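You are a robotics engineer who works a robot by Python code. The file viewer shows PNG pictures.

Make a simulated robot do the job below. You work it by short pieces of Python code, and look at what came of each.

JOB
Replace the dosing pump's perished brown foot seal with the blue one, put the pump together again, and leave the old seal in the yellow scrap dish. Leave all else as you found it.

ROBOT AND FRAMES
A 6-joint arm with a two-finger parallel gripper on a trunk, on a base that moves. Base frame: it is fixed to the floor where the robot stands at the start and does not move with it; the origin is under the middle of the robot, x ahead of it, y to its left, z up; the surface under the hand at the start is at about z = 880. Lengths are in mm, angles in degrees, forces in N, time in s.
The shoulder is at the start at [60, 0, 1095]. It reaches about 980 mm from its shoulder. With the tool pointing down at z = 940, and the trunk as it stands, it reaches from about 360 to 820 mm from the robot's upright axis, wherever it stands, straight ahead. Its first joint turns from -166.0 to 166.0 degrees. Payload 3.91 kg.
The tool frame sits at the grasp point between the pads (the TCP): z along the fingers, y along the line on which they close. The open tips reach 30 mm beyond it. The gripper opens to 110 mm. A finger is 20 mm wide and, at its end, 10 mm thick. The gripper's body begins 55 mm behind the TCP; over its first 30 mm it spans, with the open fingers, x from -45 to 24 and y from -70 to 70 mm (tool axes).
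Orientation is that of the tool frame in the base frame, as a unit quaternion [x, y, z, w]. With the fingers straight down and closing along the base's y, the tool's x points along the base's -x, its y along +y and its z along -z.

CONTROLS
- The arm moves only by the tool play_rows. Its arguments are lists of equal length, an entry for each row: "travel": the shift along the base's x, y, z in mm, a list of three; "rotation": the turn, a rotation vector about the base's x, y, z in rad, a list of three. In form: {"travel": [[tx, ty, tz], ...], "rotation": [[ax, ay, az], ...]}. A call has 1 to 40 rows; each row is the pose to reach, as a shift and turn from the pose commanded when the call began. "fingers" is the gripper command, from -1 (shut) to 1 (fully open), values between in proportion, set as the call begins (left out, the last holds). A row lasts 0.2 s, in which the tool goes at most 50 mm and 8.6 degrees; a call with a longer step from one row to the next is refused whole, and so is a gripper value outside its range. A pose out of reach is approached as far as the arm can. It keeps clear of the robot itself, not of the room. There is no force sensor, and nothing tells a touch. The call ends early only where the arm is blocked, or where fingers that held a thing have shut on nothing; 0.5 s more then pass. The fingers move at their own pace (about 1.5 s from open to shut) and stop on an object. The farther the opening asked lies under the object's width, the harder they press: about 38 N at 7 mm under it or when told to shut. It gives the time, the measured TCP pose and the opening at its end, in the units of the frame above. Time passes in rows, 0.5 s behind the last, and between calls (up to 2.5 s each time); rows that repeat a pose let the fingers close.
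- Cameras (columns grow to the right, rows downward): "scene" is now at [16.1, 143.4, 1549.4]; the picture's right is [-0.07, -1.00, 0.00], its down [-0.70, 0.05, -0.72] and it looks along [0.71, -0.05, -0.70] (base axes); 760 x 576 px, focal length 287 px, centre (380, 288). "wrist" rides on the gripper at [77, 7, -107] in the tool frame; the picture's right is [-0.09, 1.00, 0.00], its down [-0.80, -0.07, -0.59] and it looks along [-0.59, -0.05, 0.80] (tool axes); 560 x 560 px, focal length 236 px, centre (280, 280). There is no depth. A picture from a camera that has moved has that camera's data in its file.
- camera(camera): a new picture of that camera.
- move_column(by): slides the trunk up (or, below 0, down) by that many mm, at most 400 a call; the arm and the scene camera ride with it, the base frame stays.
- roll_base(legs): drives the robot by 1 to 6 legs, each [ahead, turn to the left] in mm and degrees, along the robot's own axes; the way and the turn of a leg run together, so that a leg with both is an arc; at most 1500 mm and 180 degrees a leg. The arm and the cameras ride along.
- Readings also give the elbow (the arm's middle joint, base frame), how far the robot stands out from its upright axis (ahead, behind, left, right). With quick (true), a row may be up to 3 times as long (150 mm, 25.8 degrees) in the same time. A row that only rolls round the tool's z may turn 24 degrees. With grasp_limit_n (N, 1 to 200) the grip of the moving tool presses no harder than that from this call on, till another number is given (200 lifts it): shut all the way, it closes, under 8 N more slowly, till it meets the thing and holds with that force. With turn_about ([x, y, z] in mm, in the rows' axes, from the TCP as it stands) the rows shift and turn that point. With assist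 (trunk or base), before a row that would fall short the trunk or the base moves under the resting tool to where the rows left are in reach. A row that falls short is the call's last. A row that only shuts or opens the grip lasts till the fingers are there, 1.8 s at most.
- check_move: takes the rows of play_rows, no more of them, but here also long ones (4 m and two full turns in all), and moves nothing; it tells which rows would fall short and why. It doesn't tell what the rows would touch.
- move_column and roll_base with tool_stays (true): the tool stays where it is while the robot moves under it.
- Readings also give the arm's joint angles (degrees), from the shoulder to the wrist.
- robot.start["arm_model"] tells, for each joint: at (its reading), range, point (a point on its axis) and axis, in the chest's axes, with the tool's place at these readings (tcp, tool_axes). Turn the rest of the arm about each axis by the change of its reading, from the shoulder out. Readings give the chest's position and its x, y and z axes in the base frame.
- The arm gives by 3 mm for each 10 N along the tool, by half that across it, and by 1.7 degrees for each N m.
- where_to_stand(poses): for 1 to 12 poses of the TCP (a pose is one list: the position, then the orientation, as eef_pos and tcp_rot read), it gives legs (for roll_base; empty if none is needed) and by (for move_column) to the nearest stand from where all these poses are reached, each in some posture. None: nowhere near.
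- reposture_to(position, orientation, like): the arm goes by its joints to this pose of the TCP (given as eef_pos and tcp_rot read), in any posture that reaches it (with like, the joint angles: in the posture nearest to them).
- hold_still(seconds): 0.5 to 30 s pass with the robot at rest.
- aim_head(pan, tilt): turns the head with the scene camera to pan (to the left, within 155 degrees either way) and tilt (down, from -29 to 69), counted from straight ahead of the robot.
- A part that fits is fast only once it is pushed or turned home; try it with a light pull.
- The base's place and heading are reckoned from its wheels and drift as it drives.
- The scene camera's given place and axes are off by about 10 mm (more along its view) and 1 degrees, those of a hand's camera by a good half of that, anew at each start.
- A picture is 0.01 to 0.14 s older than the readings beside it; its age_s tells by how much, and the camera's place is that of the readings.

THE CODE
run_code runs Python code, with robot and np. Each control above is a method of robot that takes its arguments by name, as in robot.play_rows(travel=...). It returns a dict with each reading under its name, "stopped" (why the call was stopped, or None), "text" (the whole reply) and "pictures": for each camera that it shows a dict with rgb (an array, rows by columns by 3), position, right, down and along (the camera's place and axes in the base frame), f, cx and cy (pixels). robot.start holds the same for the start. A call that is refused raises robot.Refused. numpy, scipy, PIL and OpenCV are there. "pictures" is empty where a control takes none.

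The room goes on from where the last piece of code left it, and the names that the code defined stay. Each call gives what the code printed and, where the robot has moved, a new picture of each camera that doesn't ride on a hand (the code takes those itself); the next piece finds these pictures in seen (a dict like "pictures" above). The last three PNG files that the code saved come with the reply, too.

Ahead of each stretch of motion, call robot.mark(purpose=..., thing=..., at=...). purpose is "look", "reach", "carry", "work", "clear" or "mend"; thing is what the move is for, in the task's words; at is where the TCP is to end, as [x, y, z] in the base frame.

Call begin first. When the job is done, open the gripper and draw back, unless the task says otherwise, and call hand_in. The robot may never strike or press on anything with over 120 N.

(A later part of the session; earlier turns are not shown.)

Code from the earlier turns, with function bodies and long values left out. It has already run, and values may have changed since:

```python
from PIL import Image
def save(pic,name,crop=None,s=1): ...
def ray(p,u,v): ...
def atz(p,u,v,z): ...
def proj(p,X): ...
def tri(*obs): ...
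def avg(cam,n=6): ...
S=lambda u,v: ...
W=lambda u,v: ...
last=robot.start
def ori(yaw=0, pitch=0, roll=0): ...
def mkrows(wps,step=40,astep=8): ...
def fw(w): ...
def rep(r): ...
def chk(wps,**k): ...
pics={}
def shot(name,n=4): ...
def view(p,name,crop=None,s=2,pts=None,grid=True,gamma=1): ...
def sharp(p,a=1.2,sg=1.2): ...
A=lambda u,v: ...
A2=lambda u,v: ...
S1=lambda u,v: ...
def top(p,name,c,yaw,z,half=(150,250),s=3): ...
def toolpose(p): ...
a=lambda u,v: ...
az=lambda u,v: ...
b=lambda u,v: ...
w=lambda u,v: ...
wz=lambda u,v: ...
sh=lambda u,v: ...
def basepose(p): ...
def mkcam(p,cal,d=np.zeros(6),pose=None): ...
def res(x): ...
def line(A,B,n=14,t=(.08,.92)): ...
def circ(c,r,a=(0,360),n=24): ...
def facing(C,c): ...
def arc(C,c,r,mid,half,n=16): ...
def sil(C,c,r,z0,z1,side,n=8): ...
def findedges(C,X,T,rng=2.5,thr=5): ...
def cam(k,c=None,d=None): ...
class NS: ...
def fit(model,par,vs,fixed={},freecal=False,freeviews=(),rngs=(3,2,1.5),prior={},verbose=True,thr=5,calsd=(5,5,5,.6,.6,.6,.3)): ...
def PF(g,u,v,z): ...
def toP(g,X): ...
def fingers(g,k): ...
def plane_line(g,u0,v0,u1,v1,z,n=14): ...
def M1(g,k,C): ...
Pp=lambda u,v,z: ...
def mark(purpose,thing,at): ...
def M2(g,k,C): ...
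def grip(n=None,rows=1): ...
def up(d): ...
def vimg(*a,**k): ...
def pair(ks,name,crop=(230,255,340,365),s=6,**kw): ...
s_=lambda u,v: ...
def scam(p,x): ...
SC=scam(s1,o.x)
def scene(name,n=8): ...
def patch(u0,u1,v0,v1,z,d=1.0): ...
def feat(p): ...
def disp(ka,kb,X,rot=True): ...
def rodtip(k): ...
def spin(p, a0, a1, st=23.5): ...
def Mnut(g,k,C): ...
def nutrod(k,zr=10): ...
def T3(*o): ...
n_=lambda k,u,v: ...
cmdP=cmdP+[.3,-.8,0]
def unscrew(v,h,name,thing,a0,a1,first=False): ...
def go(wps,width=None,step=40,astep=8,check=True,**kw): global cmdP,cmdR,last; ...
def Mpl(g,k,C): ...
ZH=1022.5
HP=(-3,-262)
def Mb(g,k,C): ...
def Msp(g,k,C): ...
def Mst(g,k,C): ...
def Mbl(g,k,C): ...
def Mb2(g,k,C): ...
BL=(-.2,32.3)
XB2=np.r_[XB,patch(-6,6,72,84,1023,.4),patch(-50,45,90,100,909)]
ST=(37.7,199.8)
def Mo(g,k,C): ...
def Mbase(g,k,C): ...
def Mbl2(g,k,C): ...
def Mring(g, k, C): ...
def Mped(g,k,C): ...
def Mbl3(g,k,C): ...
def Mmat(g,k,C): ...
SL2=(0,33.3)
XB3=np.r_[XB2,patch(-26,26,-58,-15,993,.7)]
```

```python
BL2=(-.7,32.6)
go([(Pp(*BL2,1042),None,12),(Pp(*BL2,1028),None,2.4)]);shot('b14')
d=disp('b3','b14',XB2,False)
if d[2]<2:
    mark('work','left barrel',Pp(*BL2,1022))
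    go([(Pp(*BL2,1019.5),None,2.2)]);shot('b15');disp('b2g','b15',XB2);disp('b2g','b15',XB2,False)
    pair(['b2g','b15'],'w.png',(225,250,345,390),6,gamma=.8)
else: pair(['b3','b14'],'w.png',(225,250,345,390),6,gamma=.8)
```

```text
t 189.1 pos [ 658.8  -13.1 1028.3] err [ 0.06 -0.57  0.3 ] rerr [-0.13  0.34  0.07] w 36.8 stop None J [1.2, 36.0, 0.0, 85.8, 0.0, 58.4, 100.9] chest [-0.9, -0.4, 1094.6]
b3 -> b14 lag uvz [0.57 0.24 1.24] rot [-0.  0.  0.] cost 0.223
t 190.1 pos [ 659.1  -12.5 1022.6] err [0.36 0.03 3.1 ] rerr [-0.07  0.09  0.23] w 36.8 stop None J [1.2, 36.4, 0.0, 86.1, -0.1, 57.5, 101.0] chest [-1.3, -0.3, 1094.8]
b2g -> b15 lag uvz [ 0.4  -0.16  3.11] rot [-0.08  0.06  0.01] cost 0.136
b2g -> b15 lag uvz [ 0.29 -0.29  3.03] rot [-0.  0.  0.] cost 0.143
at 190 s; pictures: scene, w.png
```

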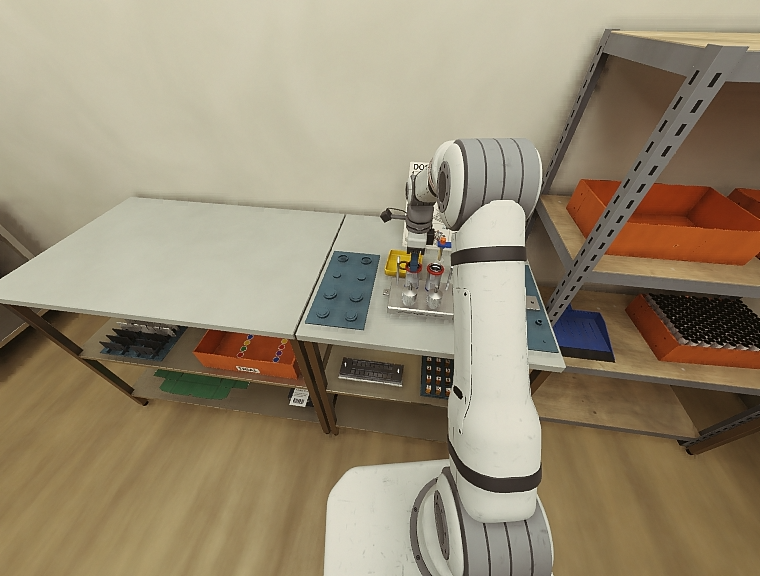

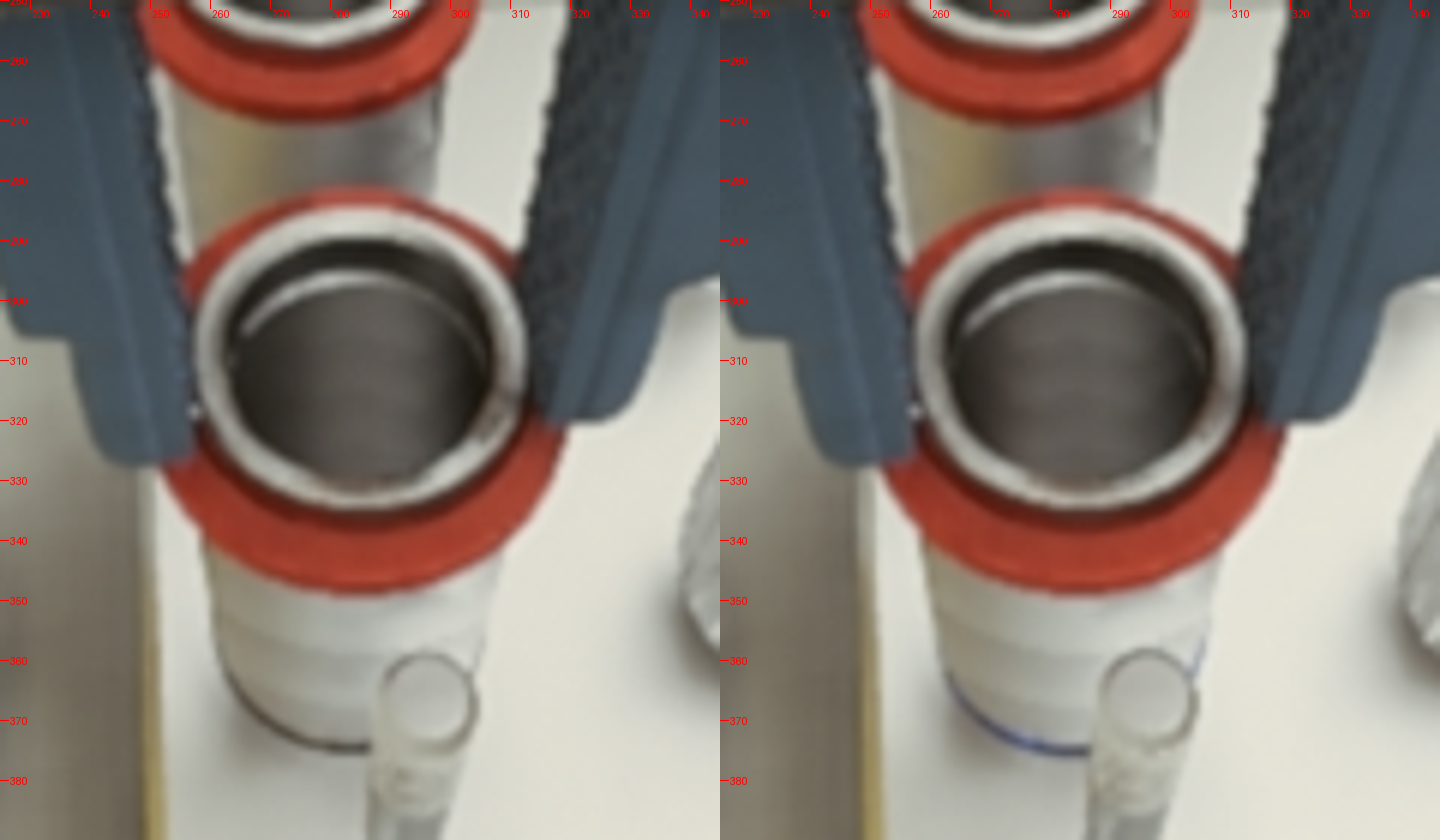

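```python
go([(Pp(*BL2,1016),None,2)]);shot('b16');disp('b15','b16',XB2,False)
mark('clear','left barrel',Pp(0,32,1062))
go([(Pp(*BL2,1023.2),None,4)])
go([(cmdP,)],width=68)
go([(Pp(0,32,1062),None,16)]);shot('b17',8)
mark('reach','head plate',Pp(*HP,915.5))
go([(Pp(0,15,1075),None,22),(Pp(-2,-140,1075),None,45),(Pp(-3,-228,1030),None,45),(Pp(*HP,960),None,36),(Pp(*HP,926),None,17),(Pp(*HP,916),None,5)])
shot('h6')
pair(['b1','b17'],'w.png',(235,245,335,405),6,gamma=.8);pair(['h5o','h6'],'w2.png',(200,240,400,540),3)
```

```text
t 190.6 pos [ 659.1  -12.4 1022.5] err [0.36 0.13 6.5 ] rerr [-0.09 -0.07  0.23] w 36.8 stop None J [1.2, 36.4, 0.0, 86.1, -0.1, 57.4, 101.0] chest [-0.3, 1.0, 1095.2]
b15 -> b16 lag uvz [0.03 0.16 3.56] rot [ 0. -0.  0.] cost 0.036
t 191.8 pos [ 658.7  -12.6 1022.6] err [-0.04 -0.07 -0.6 ] rerr [-0.07  0.09  0.23] w 36.8 stop None J [1.2, 36.2, 0.0, 86.3, 0.0, 57.6, 101.0] chest [1.2, -0.5, 1095.4]
t 192.8 pos [ 659.9  -11.7 1023.4] err [1.16 0.83 0.2 ] rerr [0.02 0.16 0.23] w 68.0 stop None J [1.2, 36.1, 0.0, 86.4, 0.0, 57.6, 101.0] chest [0.7, -0.5, 1095.4]
t 194.0 pos [ 658.   -13.8 1061.5] err [-1.3  -0.54 -0.5 ] rerr [0.02 0.16 0.23] w 68.0 stop None J [1.3, 33.7, 0.0, 84.1, 0.0, 62.2, 100.9] chest [0.8, -0.5, 1095.4]
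t 197.3 pos [ 594.  -300.7  916.5] err [-0.   -0.76  0.5 ] rerr [ 0.16 -0.02  0.07] w 68.0 stop None J [29.4, 46.3, 0.0, 86.4, 0.2, 47.5, 72.6] chest [0.0, -0.2, 1095.4]
at 197 s; pictures: scene, w.png, w2.png
```

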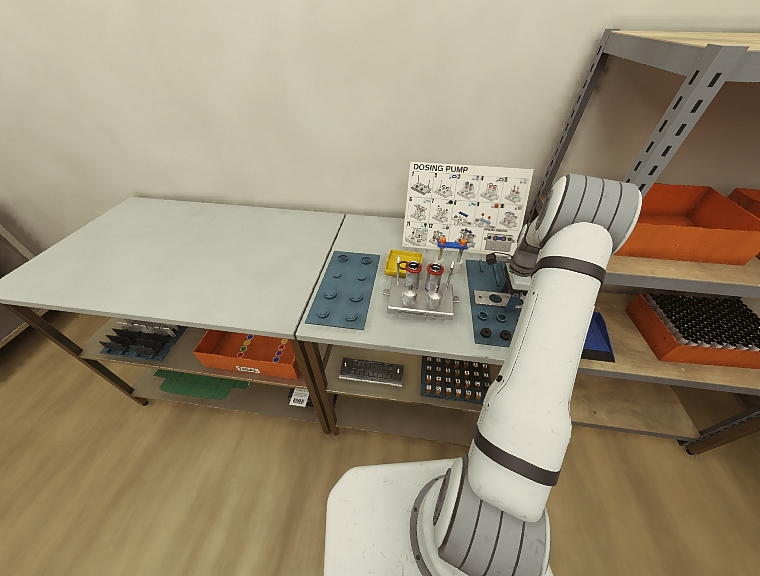

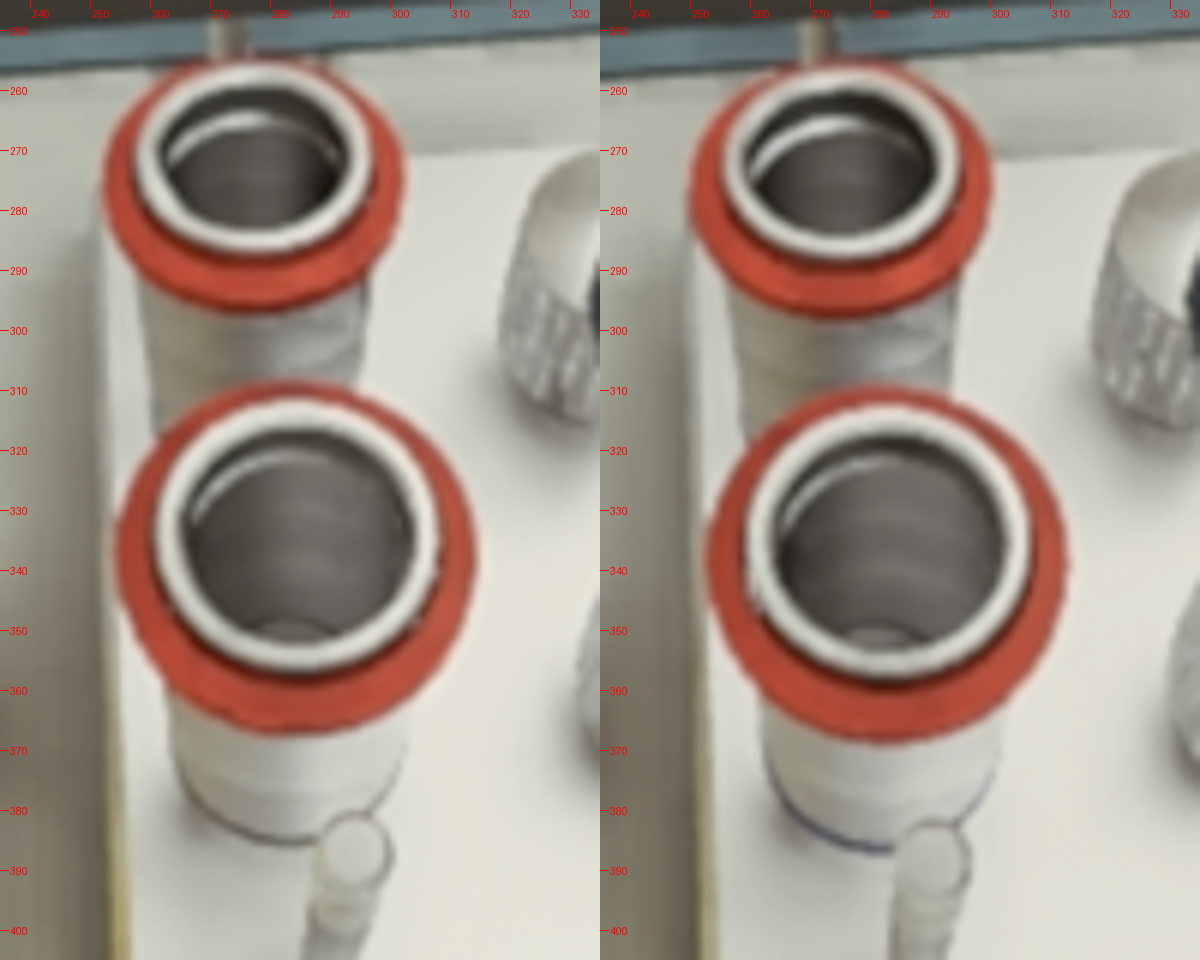

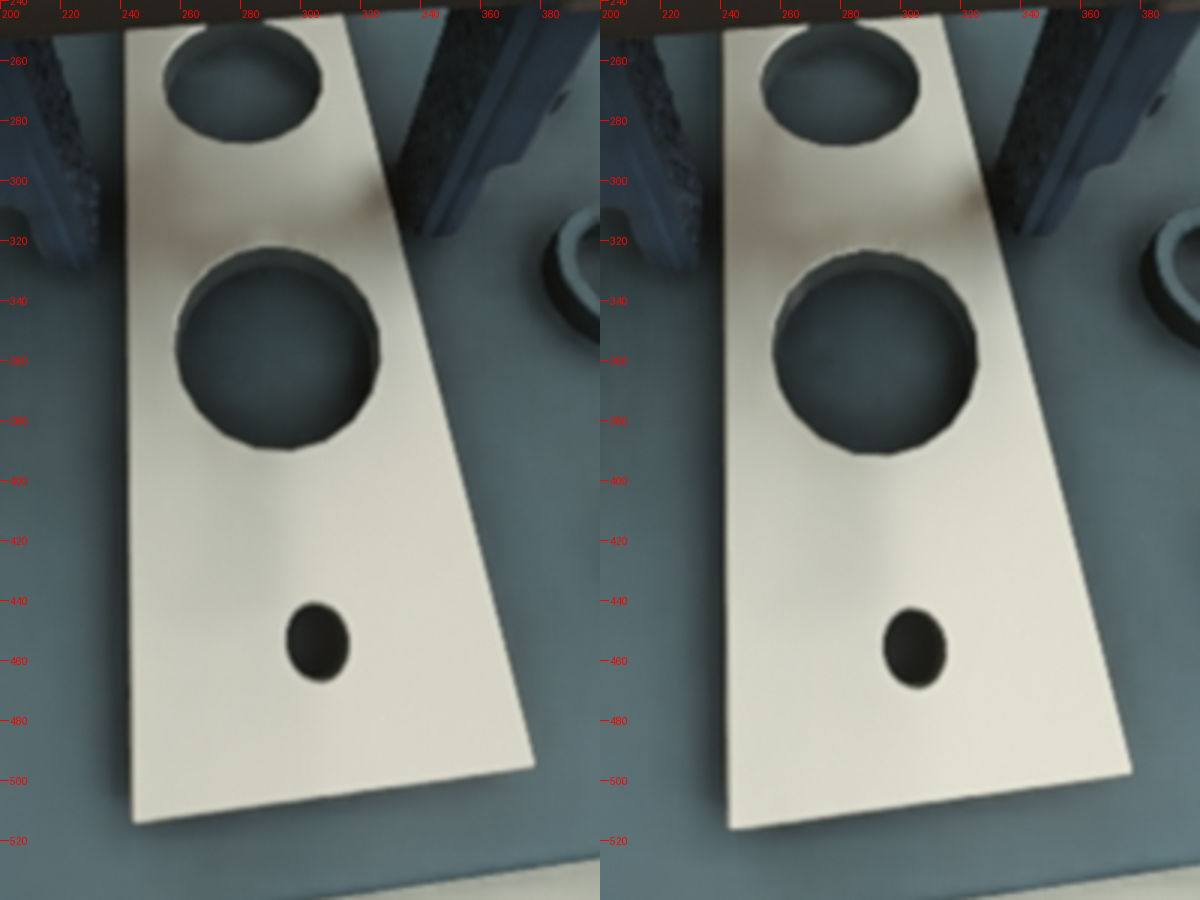

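```python
XH=patch(-35,29,-310,-160,894.5);disp('h5o','h6',XH);disp('b1','b17',XB3)
mark('carry','head plate',Pp(0,0,ZH))
go([(Pp(-2.6,-261,915.6),)]*2,width=0);shot('h7')
assert 54<last['width']<57
go([(up(10),None,5),(Pp(*HP,980),None,19),(Pp(-3,-245,1040),None,32),(Pp(-2,-190,1078),None,34),(Pp(0,-20,1080),None,43),(Pp(0.5,0.5,1072),None,11)])
shot('h8',8)
XB4=np.r_[patch(-105,-90,0,100,909),patch(-100,-60,90,100,909),patch(55,100,0,125,905,1),patch(150,190,0,125,905,1),patch(-76,-66,31,41,987,.3)]
disp('h4','h8',XB4)
pair(['h4','h8'],'w.png',(220,240,400,540),4)
```

```text
h5o -> h6 lag uvz [-0.31 -0.62 -1.4 ] rot [-0.05  0.52  0.01] cost 0.06
b1 -> b17 lag uvz [-2.14 -0.45  0.17] rot [-0.12 -0.02  0.01] cost 0.381
t 198.9 pos [ 594.5 -299.4  915.5] err [-0.1  -0.36 -0.1 ] rerr [ 0.07 -0.09  0.07] w 55.6 stop None J [29.3, 46.3, 0.0, 86.4, 0.2, 47.4, 72.7] chest [-0.1, -0.2, 1095.5]
t 202.6 pos [ 655.4  -41.8 1071.2] err [ 2.3   2.35 -0.8 ] rerr [0.09 0.07 0.07] w 55.6 stop None J [4.2, 32.8, 0.0, 84.2, 0.2, 63.0, 97.8] chest [0.2, -0.3, 1095.4]
h4 -> h8 lag uvz [ 0.1   0.13 -1.44] rot [ 0.22 -0.27 -0.03] cost 0.125
at 203 s; pictures: scene, w.png
```

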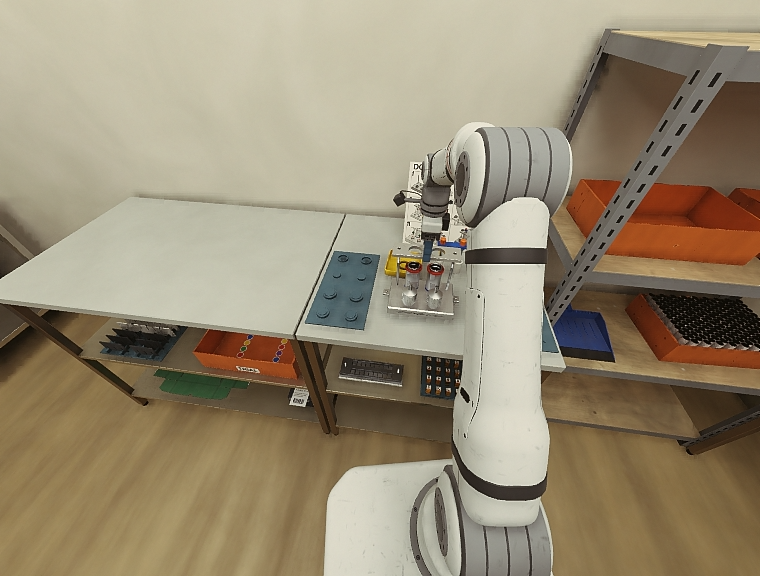

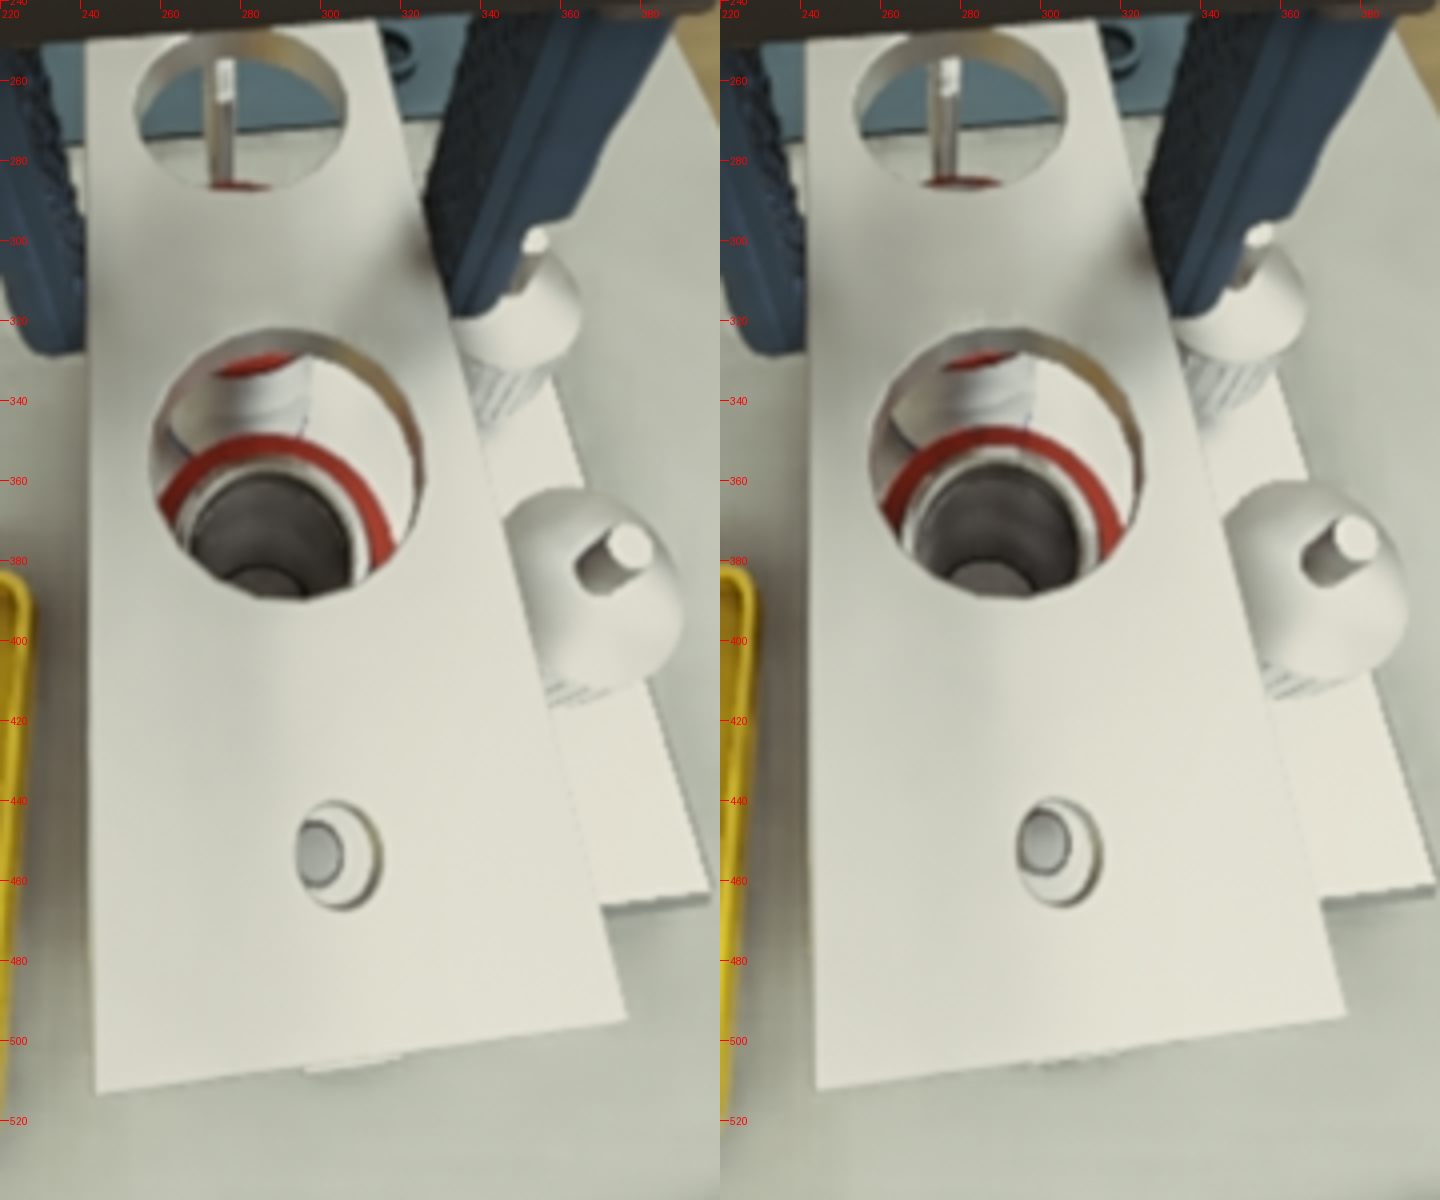

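```python
HC=(-.2,-.3)
go([(Pp(*HC,1058),None,5)]);shot('h9',8)
def Mrod(g,k,C):
    return [circ([g.x,g.y,g.z],g.r,n=24)]
def rodhole(k,tz,x0=78,y0=0):
    a=fit(Mrod,dict(x=78,y=0,r=5),[k+'@t'],fixed=dict(z=20.5),rngs=(2,1.2),verbose=False)
    print(k,'hole',a.par);return a
a_=rodhole('h9',1058);rodhole('h3',1036)
pts=np.r_[circ([a_.par['x'],a_.par['y'],1058-1023],3.3)[0],line([a_.par['x']-156,a_.par['y'],35],[a_.par['x']-156,a_.par['y'],120],20)[0]]
Image.fromarray(np.hstack([vimg(sharp(cam('h9@t')),(280,425,330,485),12,pts=pts),vimg(sharp(cam('h9@t')),(250,240,300,300),12,pts=pts)])).save('w.png')
disp('h4','h9',XB4);disp('h3','h9',XB4)
pair(['h3','h9'],'w2.png',(240,240,340,480),5)
```

```text
t 203.6 pos [ 651.6  -43.8 1058.2] err [-0.65  0.99  0.2 ] rerr [0.09 0.07 0.07] w 55.6 stop None J [4.3, 33.4, 0.0, 85.5, 0.2, 61.2, 97.7] chest [0.2, -0.3, 1095.4]
h9 hole {'x': np.float64(77.82221442743123), 'y': np.float64(0.12930871058645332), 'r': np.float64(4.948080863395846)}
h3 hole {'x': np.float64(78.09399588228922), 'y': np.float64(0.1970567010870642), 'r': np.float64(5.019916690581997)}
h4 -> h9 lag uvz [-0.54 -0.03 -0.77] rot [ 0.17 -0.26  0.01] cost 0.193
h3 -> h9 lag uvz [ 0.81  0.84 -0.16] rot [-0.06  0.28  0.02] cost 0.249
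at 204 s; pictures: scene, w.png, w2.png
```

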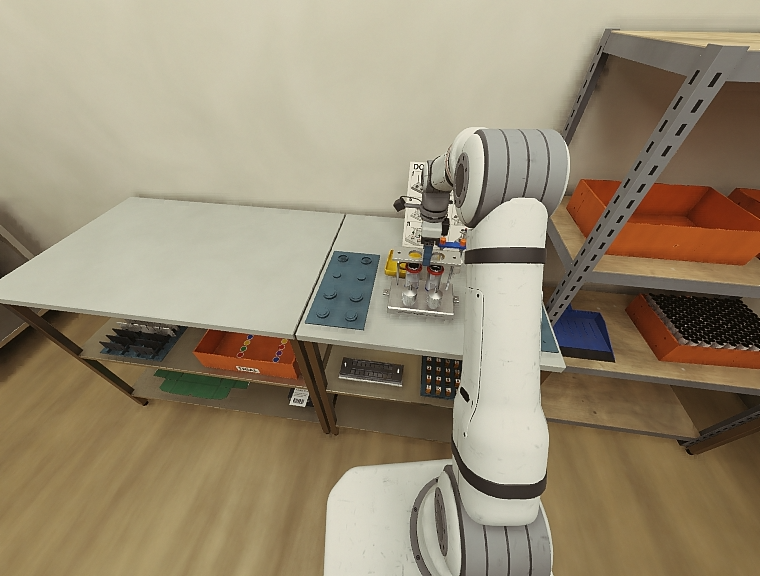

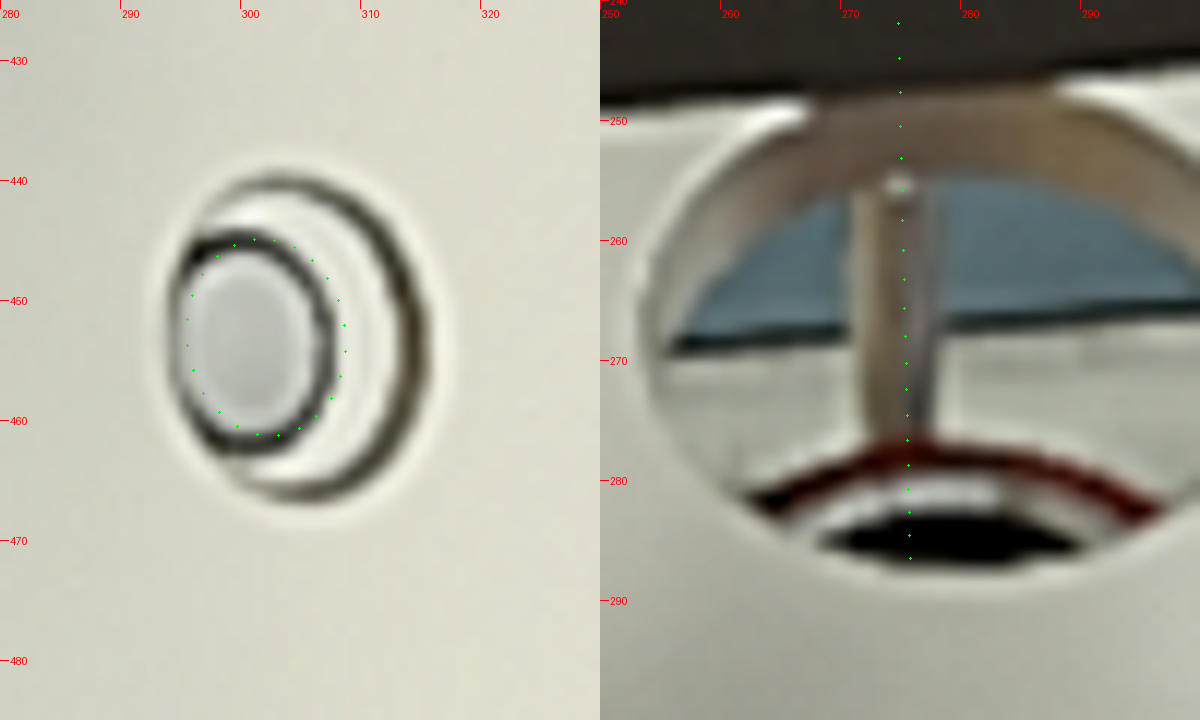

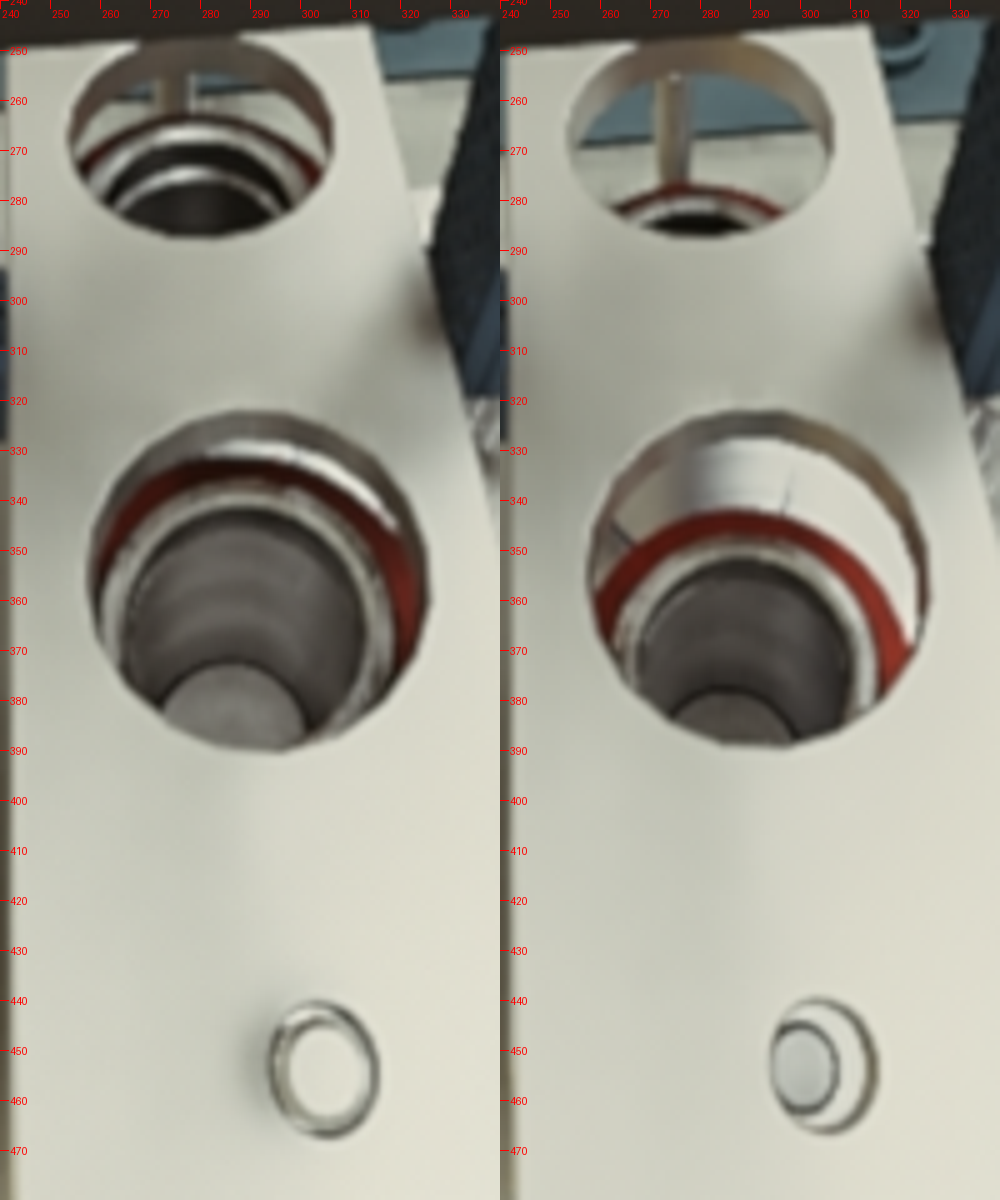

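```python
HC=(.5,-.1)
go([(Pp(*HC,1055.5),None,3),(Pp(*HC,1047),None,2.2)])
assert last['eef_pos'][2]<1050
go([(Pp(*HC,1030),None,4.5),(Pp(*HC,1019.5),None,2.2)]);shot('h10',8)
disp('h2g','h10',XB4,False)
pair(['h2g','h10'],'w.png',(220,240,400,540),4)
pair([pics['s4'] | {k:SC[k] for k in('position','right','down','along')},scene('s9')],'s.png',(385,240,465,320),9)
```

```text
t 204.9 pos [ 652.5  -44.7 1046. ] err [-0.48  0.04 -1.  ] rerr [0.09 0.07 0.07] w 55.6 stop None J [4.4, 34.1, 0.0, 86.0, 0.2, 60.0, 97.7] chest [0.3, -0.2, 1095.4]
t 207.0 pos [ 653.1  -45.8 1025.4] err [ 0.12 -1.06  5.9 ] rerr [0.75 0.16 0.16] w 55.5 stop None J [4.6, 35.7, 0.0, 86.9, 1.0, 57.5, 96.9] chest [0.1, -0.9, 1095.5]
h2g -> h10 lag uvz [0.09 0.66 6.85] rot [0. 0. 0.] cost 0.228
at 207 s; pictures: scene, w.png, s.png
```

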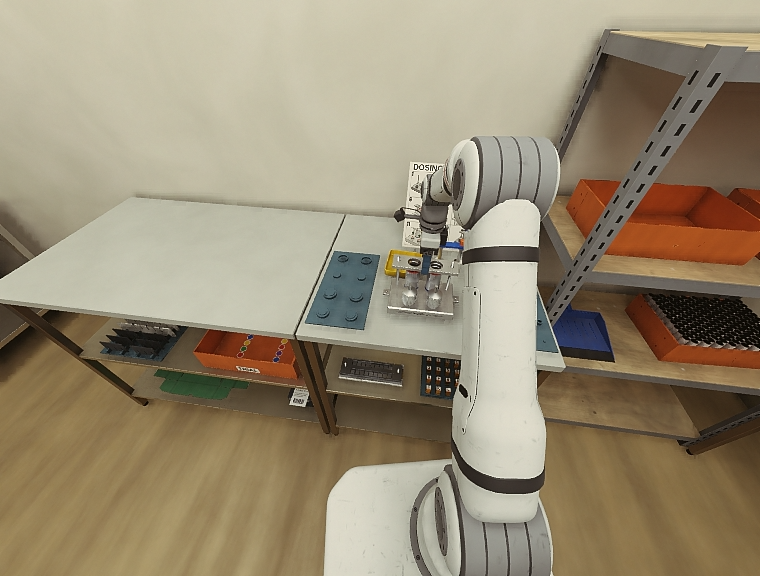

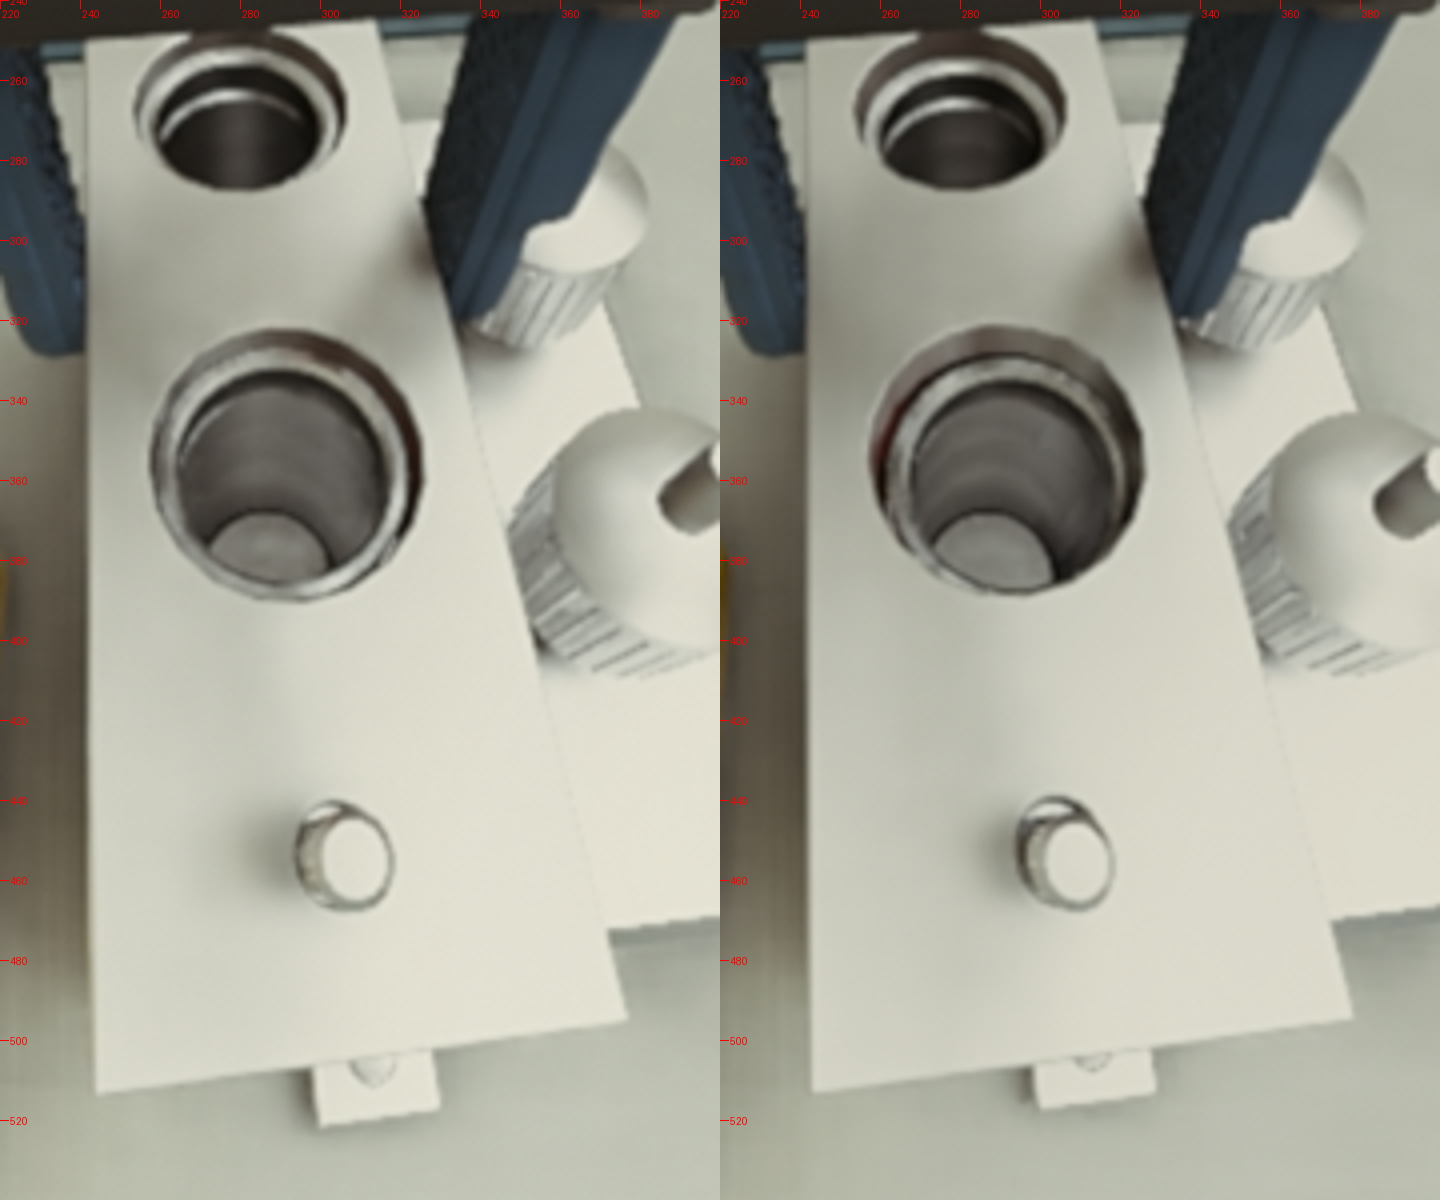

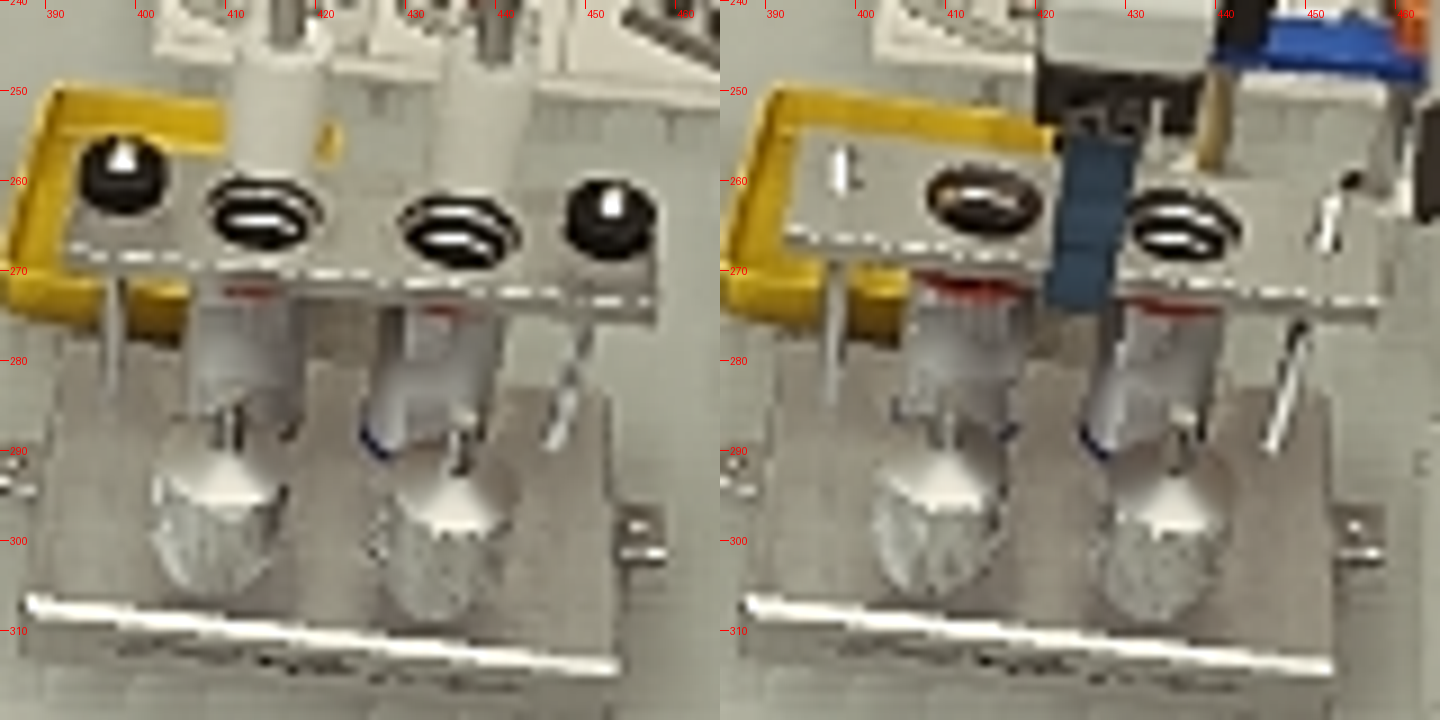

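```python
HC=(-.5,.5)
mark('mend','head plate',Pp(*HC,ZH))
go([(Pp(.3,0,1028.5),None,4.5),(Pp(*HC,1029),)]);shot('h11',8)
def Mneck(g,k,C):
    return [circ([g.x,g.y,g.z],15.9,(100,260),20),circ([g.x,g.y,g.z],18.7,(110,250),20)]
for k,z in(('h2g',25.5),('h3',40),('h10',30.5),('h11',32.5)):
    for x in(32,-32):
        F=fit(Mneck,dict(x=x,y=0),[k+'@t'],fixed=dict(z=z),rngs=(2.5,1.5,1.2),verbose=False);print(k,{a:round(b,2) for a,b in F.par.items()})
    for x in(32,-32):
        F=fit(Mrod,dict(x=x,y=0,r=19.4),[k+'@t'],fixed=dict(z=20.5),rngs=(2,1.2),verbose=False);print('  hole',{a:round(b,2) for a,b in F.par.items()})
pair(['h10','h11'],'w.png',(240,240,340,480),5)
```

```text
t 208.2 pos [ 652.3  -45.5 1027.8] err [ 0.17 -1.56 -1.2 ] rerr [ 0.09  0.07 -0.09] w 55.5 stop None J [4.3, 35.2, 0.0, 87.1, 0.2, 57.7, 97.8] chest [0.9, 1.0, 1094.7]
h2g {'x': np.float64(33.19), 'y': np.float64(0.5)}
h2g {'x': np.float64(-31.43), 'y': np.float64(0.25)}
  hole {'x': np.float64(32.43), 'y': np.float64(0.18), 'r': np.float64(19.26)}
  hole {'x': np.float64(-31.67), 'y': np.float64(-0.02), 'r': np.float64(19.05)}
h3 {'x': np.float64(32.49), 'y': np.float64(0.49)}
h3 {'x': np.float64(-30.02), 'y': np.float64(0.32)}
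  hole {'x': np.float64(32.34), 'y': np.float64(0.12), 'r': np.float64(19.24)}
  hole {'x': np.float64(-31.7), 'y': np.float64(-0.01), 'r': np.float64(19.06)}
h10 {'x': np.float64(32.91), 'y': np.float64(-0.93)}
h10 {'x': np.float64(-31.93), 'y': np.float64(-0.44)}
  hole {'x': np.float64(31.64), 'y': np.float64(-0.01), 'r': np.float64(19.22)}
  hole {'x': np.float64(-31.53), 'y': np.float64(-0.02), 'r': np.float64(18.73)}
h11 {'x': np.float64(32.53), 'y': np.float64(0.11)}
h11 {'x': np.float64(-31.16), 'y': np.float64(0.42)}
  hole {'x': np.float64(31.57), 'y': np.float64(0.02), 'r': np.float64(19.32)}
  hole {'x': np.float64(-31.31), 'y': np.float64(-0.21), 'r': np.float64(18.57)}
at 208 s; pictures: scene, w.png
```

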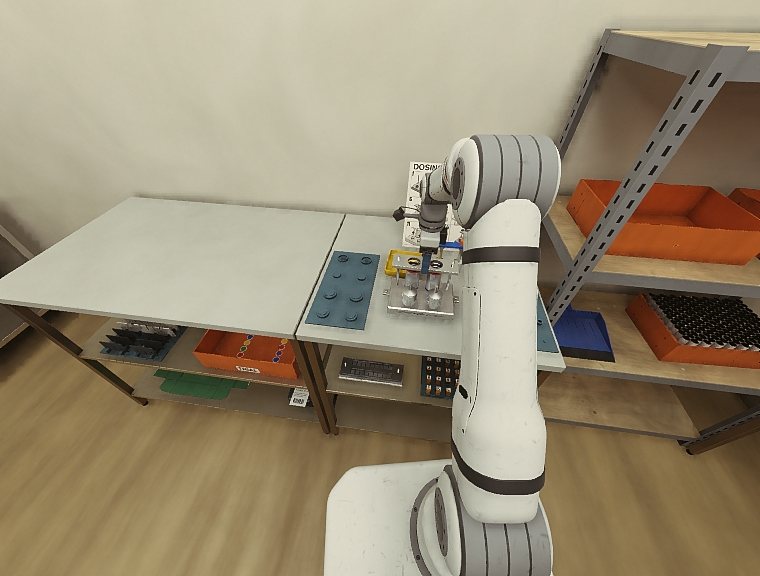

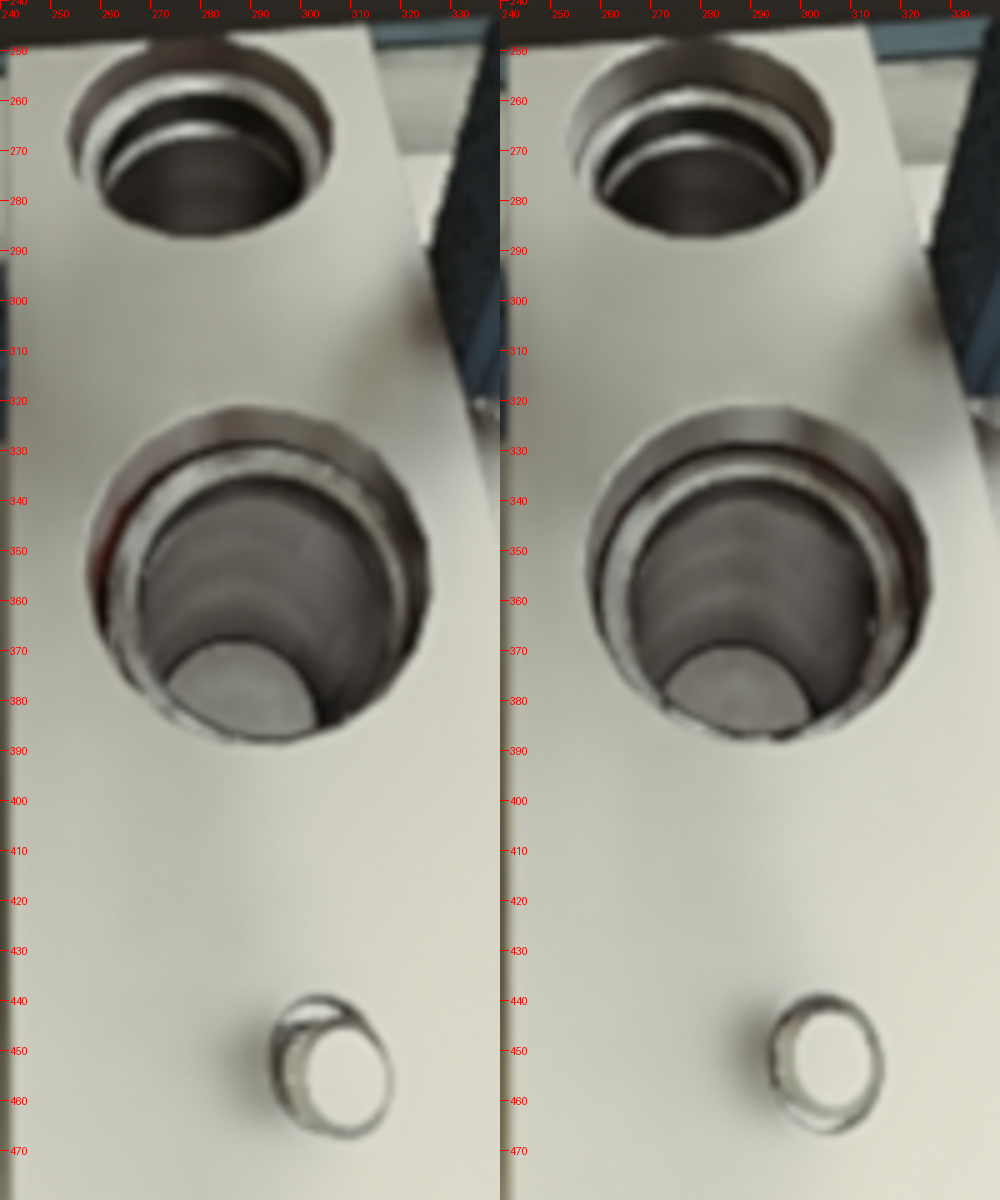

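```python
mark('work','head plate',Pp(*HC,ZH))
go([(Pp(*HC,1020),None,1.6)]);shot('h12',8)
disp('h2g','h12',XB4,False)
pair(['h2g','h12'],'w.png',(220,240,400,540),4)
pair([pics['s4'] | {k:SC[k] for k in('position','right','down','along')},scene('s9')],'s.png',(385,240,465,320),9)
```

```text
t 209.6 pos [ 653.8  -43.2 1023.3] err [1.67 0.74 3.3 ] rerr [-0.39  0.12  0.07] w 55.5 stop None J [4.1, 35.6, 0.0, 87.4, -0.5, 57.0, 98.3] chest [0.4, 1.0, 1094.8]
h2g -> h12 lag uvz [ 0.82 -0.45  3.73] rot [-0. -0. -0.] cost 0.166
at 210 s; pictures: scene, w.png, s.png
```

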